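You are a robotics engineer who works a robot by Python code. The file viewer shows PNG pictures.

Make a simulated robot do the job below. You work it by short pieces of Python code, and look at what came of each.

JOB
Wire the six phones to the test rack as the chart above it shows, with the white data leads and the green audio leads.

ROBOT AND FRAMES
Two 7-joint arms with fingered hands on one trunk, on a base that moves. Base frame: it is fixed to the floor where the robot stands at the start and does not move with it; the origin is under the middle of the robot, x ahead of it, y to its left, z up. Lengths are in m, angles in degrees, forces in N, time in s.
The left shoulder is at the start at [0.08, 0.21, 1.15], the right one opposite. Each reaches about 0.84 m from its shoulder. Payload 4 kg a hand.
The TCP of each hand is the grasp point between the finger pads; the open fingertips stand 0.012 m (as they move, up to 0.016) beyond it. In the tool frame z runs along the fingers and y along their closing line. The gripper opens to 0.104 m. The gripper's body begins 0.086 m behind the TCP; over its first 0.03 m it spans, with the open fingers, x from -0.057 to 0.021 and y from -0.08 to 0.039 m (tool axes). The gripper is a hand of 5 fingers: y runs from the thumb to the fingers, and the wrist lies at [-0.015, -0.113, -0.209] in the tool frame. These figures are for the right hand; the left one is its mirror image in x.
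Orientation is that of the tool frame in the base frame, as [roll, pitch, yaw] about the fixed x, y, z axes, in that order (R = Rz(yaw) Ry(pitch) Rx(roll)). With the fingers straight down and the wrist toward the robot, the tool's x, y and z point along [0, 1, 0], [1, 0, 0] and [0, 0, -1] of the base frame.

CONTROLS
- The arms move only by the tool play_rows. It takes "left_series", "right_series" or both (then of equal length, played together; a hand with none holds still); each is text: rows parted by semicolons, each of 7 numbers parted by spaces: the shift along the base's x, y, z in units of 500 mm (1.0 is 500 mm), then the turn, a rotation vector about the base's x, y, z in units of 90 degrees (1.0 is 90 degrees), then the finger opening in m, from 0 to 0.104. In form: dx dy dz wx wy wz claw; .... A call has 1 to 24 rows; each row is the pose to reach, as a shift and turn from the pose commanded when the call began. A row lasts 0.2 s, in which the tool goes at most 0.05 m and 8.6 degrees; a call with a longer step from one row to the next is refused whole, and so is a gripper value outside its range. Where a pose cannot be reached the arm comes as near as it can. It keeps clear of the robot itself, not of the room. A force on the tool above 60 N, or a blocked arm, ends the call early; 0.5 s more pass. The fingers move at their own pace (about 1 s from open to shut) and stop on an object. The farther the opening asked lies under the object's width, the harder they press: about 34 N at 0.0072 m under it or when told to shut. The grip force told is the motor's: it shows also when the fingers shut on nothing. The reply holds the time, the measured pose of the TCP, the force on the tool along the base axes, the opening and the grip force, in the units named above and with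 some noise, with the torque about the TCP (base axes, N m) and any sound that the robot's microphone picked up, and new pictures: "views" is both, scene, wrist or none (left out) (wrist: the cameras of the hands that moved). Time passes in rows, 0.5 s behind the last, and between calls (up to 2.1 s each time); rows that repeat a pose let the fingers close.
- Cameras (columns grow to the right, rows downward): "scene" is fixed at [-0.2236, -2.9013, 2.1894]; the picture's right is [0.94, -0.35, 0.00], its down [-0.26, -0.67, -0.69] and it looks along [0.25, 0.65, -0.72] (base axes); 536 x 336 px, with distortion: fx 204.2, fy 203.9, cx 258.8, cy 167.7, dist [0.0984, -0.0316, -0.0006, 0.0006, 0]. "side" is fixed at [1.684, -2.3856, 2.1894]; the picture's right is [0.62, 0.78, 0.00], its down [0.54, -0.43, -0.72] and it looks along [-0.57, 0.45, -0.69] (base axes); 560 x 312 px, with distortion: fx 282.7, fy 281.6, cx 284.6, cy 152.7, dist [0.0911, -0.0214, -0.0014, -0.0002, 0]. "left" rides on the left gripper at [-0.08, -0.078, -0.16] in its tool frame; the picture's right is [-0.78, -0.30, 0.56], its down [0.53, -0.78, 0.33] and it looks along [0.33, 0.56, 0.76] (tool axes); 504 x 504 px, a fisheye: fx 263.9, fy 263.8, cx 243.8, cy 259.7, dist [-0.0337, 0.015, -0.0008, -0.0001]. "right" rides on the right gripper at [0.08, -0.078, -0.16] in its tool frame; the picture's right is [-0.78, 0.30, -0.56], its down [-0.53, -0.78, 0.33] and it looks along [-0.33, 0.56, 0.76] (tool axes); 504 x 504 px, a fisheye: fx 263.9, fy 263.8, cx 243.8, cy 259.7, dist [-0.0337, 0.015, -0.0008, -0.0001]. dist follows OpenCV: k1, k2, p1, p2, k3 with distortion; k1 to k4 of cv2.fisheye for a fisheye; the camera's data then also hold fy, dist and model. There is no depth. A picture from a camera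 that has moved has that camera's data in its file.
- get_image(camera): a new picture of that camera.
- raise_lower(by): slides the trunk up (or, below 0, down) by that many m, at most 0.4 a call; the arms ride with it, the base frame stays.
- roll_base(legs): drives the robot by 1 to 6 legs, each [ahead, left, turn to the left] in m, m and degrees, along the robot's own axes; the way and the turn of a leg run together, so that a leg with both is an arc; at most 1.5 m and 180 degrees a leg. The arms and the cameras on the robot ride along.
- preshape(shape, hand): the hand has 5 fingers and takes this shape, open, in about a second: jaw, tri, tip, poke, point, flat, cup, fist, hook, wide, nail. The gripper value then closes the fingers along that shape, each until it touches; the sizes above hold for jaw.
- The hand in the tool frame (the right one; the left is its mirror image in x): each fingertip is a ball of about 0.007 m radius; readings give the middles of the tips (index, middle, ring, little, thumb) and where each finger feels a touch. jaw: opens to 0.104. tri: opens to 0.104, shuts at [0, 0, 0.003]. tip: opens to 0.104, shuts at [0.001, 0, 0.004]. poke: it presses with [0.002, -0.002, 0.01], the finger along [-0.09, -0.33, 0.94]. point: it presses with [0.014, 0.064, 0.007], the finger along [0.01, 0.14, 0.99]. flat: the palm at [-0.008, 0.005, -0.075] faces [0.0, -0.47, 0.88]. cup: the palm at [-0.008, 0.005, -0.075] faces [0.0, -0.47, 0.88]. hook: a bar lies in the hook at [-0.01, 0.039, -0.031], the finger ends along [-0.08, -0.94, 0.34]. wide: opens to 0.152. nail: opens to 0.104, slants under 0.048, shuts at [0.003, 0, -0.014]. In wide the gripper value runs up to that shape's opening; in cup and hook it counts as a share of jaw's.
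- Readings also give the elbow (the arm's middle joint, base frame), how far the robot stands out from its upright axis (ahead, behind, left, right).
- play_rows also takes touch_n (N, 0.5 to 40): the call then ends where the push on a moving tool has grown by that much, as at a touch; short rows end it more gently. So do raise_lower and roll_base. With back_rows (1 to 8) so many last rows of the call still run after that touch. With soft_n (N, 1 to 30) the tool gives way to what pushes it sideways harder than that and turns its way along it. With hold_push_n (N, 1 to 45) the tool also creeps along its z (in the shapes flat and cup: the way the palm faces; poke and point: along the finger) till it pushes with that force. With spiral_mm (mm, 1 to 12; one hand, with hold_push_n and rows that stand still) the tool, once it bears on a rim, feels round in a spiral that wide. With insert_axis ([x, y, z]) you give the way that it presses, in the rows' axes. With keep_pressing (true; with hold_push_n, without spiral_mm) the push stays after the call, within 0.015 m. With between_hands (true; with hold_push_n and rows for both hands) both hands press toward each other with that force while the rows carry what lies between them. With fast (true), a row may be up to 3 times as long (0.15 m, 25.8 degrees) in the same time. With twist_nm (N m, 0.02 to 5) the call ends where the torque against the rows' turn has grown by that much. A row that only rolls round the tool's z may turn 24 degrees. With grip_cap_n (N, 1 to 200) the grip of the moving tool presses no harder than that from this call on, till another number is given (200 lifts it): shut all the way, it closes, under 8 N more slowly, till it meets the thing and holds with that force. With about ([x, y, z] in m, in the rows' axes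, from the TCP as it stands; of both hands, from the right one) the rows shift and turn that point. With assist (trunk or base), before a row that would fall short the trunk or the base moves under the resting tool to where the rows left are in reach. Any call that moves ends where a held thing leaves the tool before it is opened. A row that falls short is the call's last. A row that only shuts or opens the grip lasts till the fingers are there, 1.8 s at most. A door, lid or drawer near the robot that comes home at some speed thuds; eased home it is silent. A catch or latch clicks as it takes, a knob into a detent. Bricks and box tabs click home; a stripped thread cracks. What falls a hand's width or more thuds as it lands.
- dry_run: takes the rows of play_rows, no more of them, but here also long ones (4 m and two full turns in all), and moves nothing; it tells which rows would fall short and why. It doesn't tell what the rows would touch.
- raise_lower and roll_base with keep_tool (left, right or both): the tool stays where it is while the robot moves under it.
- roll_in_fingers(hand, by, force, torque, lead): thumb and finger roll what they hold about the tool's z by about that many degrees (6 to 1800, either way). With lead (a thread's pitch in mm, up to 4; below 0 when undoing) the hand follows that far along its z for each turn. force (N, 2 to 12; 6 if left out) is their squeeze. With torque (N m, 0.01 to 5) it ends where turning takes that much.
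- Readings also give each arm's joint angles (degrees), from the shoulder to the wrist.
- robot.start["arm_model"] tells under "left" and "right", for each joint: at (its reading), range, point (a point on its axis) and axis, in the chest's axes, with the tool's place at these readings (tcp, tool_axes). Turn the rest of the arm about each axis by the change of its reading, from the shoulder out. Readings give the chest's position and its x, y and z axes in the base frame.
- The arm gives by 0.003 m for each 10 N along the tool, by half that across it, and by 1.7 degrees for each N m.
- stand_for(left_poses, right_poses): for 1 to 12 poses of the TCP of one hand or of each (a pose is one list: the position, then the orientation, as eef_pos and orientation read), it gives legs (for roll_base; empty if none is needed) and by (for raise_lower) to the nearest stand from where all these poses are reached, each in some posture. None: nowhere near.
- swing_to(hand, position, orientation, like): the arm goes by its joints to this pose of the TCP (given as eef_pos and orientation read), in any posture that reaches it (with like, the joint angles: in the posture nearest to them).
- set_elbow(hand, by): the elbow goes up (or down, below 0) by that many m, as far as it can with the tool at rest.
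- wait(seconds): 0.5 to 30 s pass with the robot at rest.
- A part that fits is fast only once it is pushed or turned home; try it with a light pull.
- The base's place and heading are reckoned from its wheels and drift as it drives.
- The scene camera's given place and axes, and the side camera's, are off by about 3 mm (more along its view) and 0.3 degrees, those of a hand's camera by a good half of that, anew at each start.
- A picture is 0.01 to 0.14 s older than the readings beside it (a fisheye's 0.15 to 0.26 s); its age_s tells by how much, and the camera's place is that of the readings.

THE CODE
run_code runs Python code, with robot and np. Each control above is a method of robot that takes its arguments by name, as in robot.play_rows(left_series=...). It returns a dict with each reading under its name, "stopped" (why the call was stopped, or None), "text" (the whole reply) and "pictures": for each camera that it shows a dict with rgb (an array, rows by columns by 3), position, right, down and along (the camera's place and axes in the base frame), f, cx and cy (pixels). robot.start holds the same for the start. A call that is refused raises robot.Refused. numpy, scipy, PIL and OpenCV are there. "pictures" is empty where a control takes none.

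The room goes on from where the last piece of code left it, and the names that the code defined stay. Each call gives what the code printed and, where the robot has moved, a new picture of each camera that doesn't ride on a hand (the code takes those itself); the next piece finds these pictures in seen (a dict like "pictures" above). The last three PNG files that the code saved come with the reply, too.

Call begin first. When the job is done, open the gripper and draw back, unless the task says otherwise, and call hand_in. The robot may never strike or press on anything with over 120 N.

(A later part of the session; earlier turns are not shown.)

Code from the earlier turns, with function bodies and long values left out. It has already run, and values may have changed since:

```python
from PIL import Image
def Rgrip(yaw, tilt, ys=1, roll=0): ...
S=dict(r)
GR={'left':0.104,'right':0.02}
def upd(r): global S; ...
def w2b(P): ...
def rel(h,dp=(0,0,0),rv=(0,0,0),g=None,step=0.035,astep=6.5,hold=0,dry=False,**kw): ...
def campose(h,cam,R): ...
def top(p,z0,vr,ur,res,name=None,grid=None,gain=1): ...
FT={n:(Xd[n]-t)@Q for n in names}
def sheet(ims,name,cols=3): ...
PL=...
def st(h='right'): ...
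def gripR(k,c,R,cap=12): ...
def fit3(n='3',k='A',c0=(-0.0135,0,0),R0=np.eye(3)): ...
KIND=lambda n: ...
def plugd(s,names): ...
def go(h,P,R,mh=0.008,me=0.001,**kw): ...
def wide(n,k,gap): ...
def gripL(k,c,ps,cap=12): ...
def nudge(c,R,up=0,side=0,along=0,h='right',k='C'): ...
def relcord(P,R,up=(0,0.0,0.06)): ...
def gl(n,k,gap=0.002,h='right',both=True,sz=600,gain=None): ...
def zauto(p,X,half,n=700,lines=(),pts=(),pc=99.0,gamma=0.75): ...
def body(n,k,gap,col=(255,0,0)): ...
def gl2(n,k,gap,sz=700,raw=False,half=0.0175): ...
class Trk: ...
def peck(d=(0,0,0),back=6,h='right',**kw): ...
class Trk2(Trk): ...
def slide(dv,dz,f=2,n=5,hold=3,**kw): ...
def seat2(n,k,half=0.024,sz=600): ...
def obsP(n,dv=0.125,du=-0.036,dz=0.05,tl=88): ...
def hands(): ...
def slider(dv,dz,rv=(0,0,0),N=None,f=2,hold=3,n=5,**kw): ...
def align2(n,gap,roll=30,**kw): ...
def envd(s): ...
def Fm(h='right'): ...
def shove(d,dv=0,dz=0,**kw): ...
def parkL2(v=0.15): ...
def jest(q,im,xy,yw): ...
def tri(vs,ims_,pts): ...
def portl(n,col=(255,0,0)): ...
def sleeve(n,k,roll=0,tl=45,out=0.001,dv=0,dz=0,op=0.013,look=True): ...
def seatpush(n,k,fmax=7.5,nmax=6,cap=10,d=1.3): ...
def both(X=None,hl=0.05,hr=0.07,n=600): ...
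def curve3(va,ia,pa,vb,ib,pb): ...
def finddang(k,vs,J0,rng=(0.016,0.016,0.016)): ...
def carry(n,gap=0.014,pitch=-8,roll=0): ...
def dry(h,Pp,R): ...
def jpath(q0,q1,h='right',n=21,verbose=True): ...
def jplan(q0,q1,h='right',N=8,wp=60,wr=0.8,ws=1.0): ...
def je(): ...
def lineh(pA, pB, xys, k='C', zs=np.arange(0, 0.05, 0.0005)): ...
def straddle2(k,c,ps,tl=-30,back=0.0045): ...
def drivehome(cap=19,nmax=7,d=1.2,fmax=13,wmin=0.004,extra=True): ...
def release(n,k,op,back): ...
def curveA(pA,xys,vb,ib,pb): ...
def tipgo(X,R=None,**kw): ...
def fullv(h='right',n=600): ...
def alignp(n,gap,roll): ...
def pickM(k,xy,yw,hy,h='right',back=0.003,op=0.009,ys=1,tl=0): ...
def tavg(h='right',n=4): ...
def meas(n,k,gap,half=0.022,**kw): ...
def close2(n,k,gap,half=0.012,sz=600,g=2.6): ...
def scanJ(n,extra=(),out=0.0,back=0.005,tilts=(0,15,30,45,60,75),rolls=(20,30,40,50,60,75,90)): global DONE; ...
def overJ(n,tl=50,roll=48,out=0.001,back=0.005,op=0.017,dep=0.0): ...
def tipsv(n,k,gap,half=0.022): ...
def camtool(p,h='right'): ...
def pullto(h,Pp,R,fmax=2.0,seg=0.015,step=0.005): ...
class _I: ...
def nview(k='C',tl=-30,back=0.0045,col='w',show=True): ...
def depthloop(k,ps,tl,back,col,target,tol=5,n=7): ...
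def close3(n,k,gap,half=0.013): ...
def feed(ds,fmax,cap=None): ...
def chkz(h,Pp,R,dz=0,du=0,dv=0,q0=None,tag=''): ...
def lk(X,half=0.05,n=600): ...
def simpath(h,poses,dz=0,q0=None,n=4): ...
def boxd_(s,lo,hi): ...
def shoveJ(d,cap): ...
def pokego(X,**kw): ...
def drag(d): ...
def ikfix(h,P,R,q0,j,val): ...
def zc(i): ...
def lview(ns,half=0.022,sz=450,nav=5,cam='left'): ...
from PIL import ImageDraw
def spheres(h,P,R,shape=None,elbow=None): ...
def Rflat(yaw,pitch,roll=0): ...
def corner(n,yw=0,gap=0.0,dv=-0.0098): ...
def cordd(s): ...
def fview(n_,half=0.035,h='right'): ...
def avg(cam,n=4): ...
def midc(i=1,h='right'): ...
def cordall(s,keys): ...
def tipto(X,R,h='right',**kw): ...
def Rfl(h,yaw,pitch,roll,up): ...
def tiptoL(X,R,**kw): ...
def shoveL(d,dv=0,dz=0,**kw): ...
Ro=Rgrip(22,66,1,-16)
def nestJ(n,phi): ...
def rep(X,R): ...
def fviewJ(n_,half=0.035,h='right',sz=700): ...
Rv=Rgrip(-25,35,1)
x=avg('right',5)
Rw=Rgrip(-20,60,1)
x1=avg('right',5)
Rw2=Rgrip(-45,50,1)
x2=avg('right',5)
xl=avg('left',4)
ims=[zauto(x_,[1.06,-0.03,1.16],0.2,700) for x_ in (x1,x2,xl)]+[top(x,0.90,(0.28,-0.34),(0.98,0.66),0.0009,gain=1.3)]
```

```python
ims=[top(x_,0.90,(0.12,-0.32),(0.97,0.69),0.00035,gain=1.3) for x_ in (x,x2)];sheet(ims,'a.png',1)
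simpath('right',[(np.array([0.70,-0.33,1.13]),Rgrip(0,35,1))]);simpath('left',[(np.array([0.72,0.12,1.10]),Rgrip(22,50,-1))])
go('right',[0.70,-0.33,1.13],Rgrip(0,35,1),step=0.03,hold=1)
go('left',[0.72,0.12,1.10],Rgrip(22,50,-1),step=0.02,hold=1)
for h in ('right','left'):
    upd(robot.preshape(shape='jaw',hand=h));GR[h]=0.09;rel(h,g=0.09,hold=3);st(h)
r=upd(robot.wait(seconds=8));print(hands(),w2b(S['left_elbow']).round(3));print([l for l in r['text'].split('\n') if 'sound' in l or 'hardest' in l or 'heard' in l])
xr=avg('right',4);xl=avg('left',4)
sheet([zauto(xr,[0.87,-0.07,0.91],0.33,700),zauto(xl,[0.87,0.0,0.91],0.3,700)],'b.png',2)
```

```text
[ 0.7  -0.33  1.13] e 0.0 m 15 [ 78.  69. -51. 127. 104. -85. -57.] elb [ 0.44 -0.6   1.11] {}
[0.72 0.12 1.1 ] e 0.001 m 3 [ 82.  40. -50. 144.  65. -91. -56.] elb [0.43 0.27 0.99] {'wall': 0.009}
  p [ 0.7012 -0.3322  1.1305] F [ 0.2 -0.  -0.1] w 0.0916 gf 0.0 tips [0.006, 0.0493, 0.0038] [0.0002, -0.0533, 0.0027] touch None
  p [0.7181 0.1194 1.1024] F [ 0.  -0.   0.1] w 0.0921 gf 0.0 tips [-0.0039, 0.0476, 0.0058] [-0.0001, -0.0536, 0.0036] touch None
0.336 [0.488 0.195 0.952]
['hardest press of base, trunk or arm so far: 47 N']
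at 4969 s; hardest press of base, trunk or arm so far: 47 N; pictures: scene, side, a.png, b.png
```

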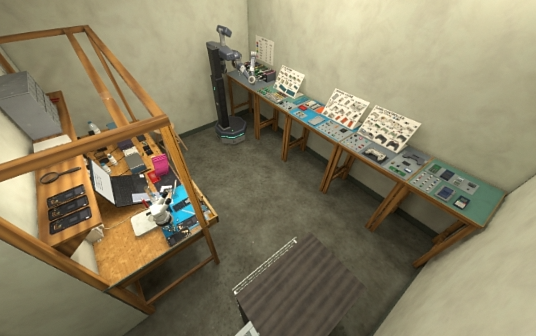

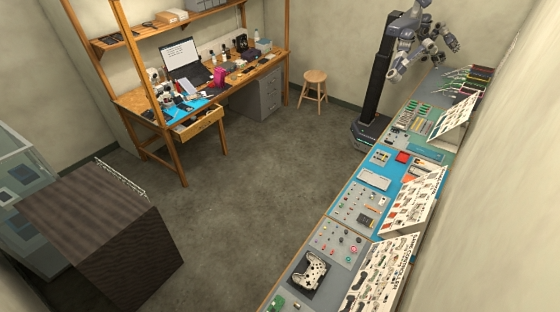

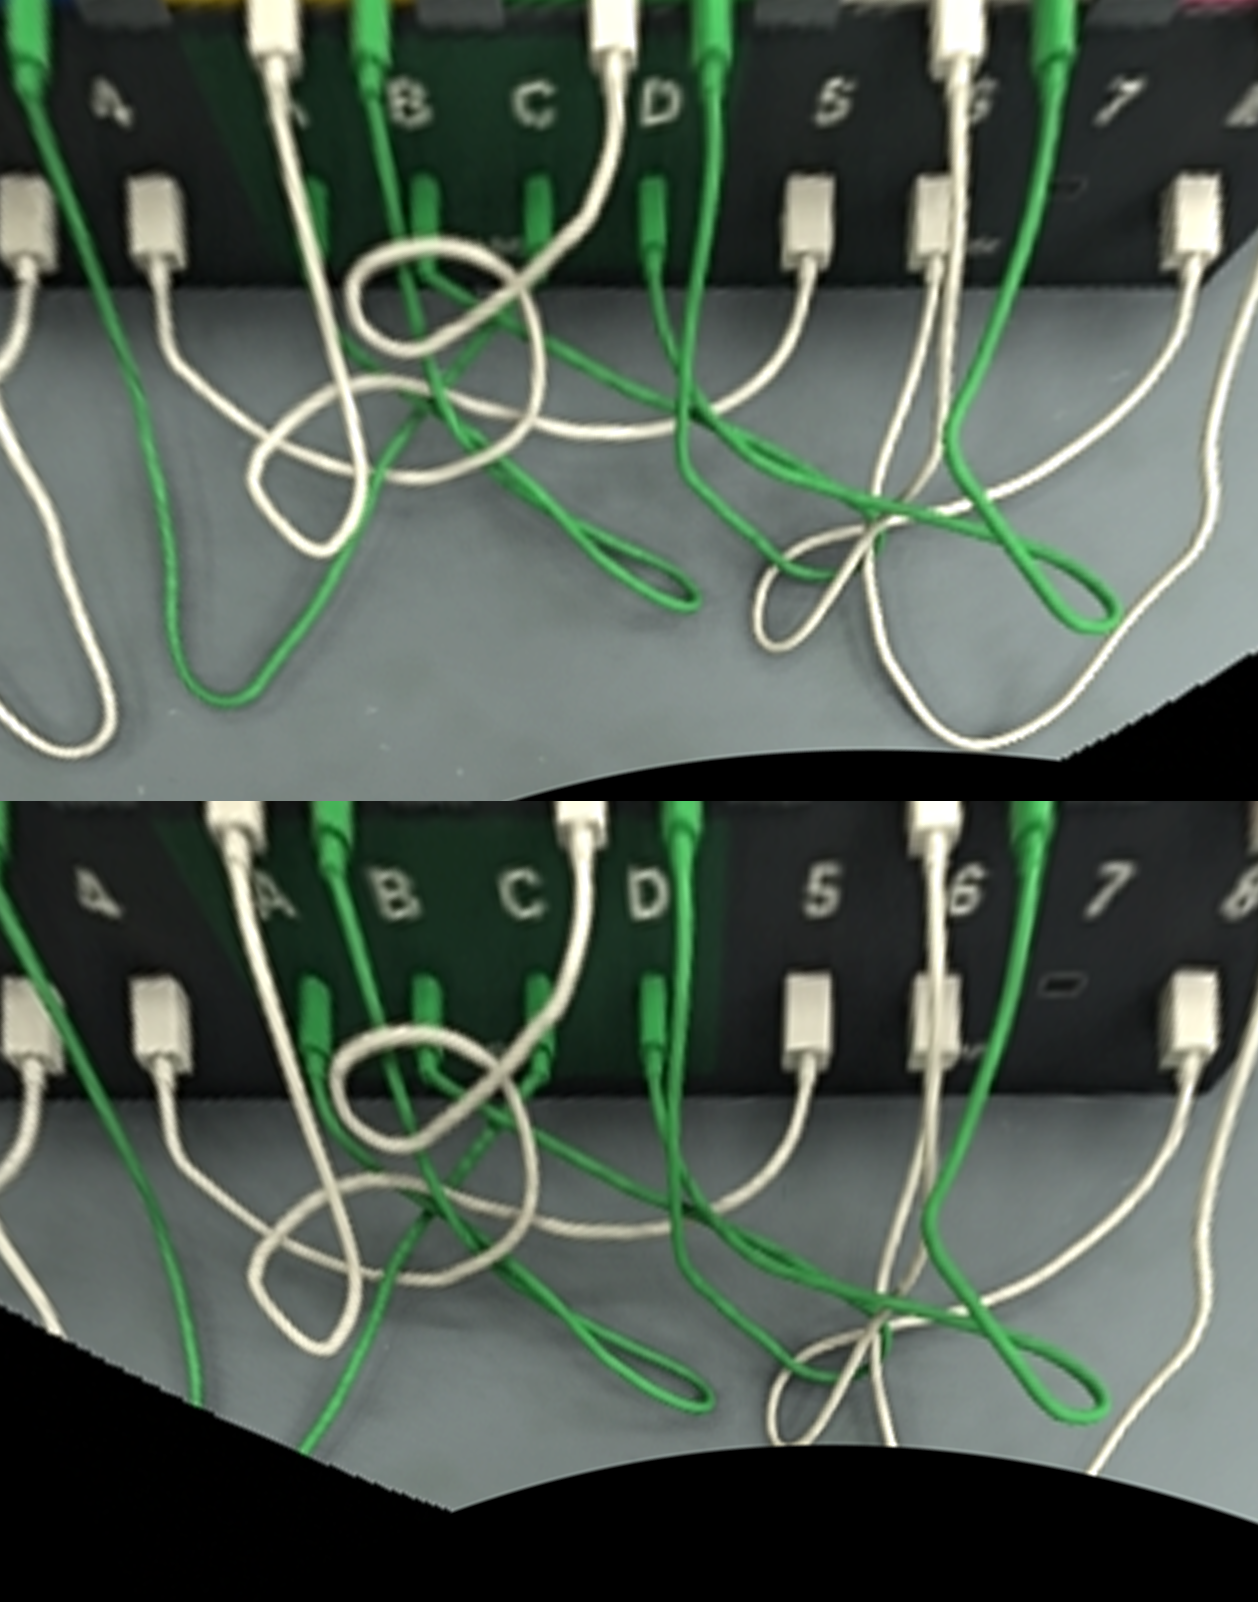

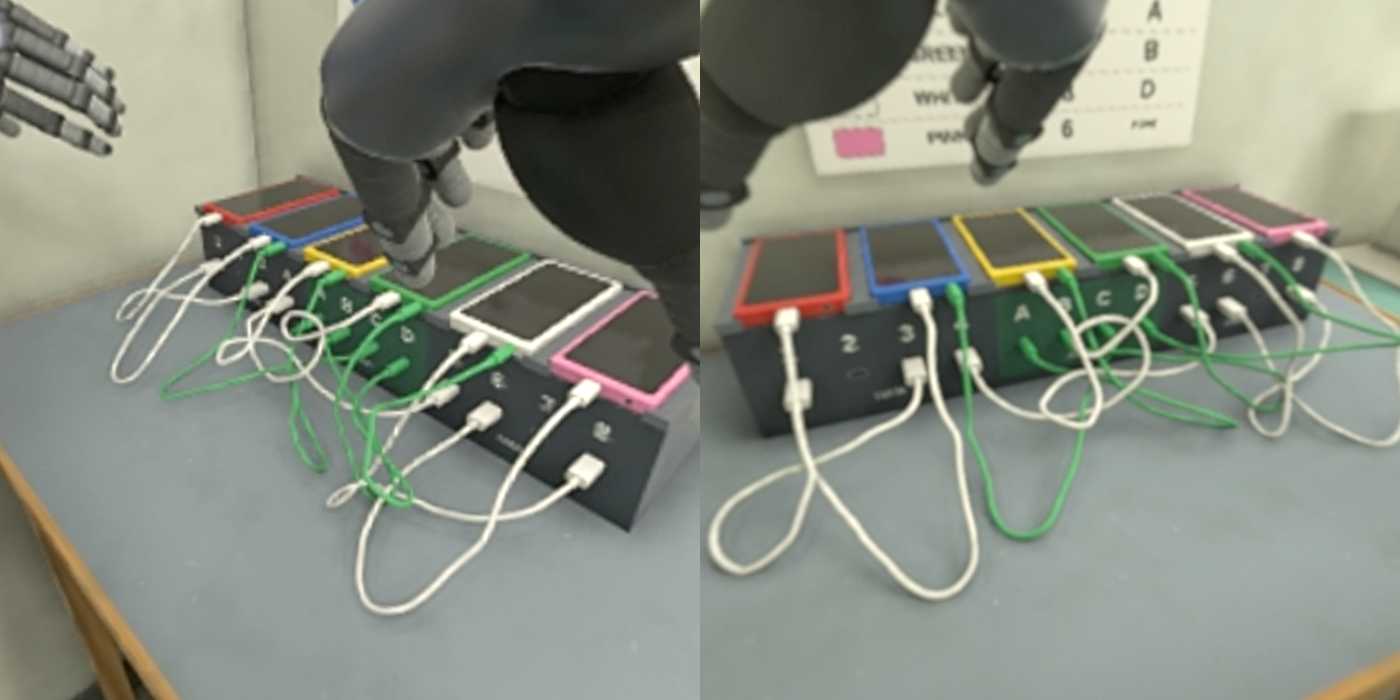

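Request:
hand_in()

```text
Handed in.
```

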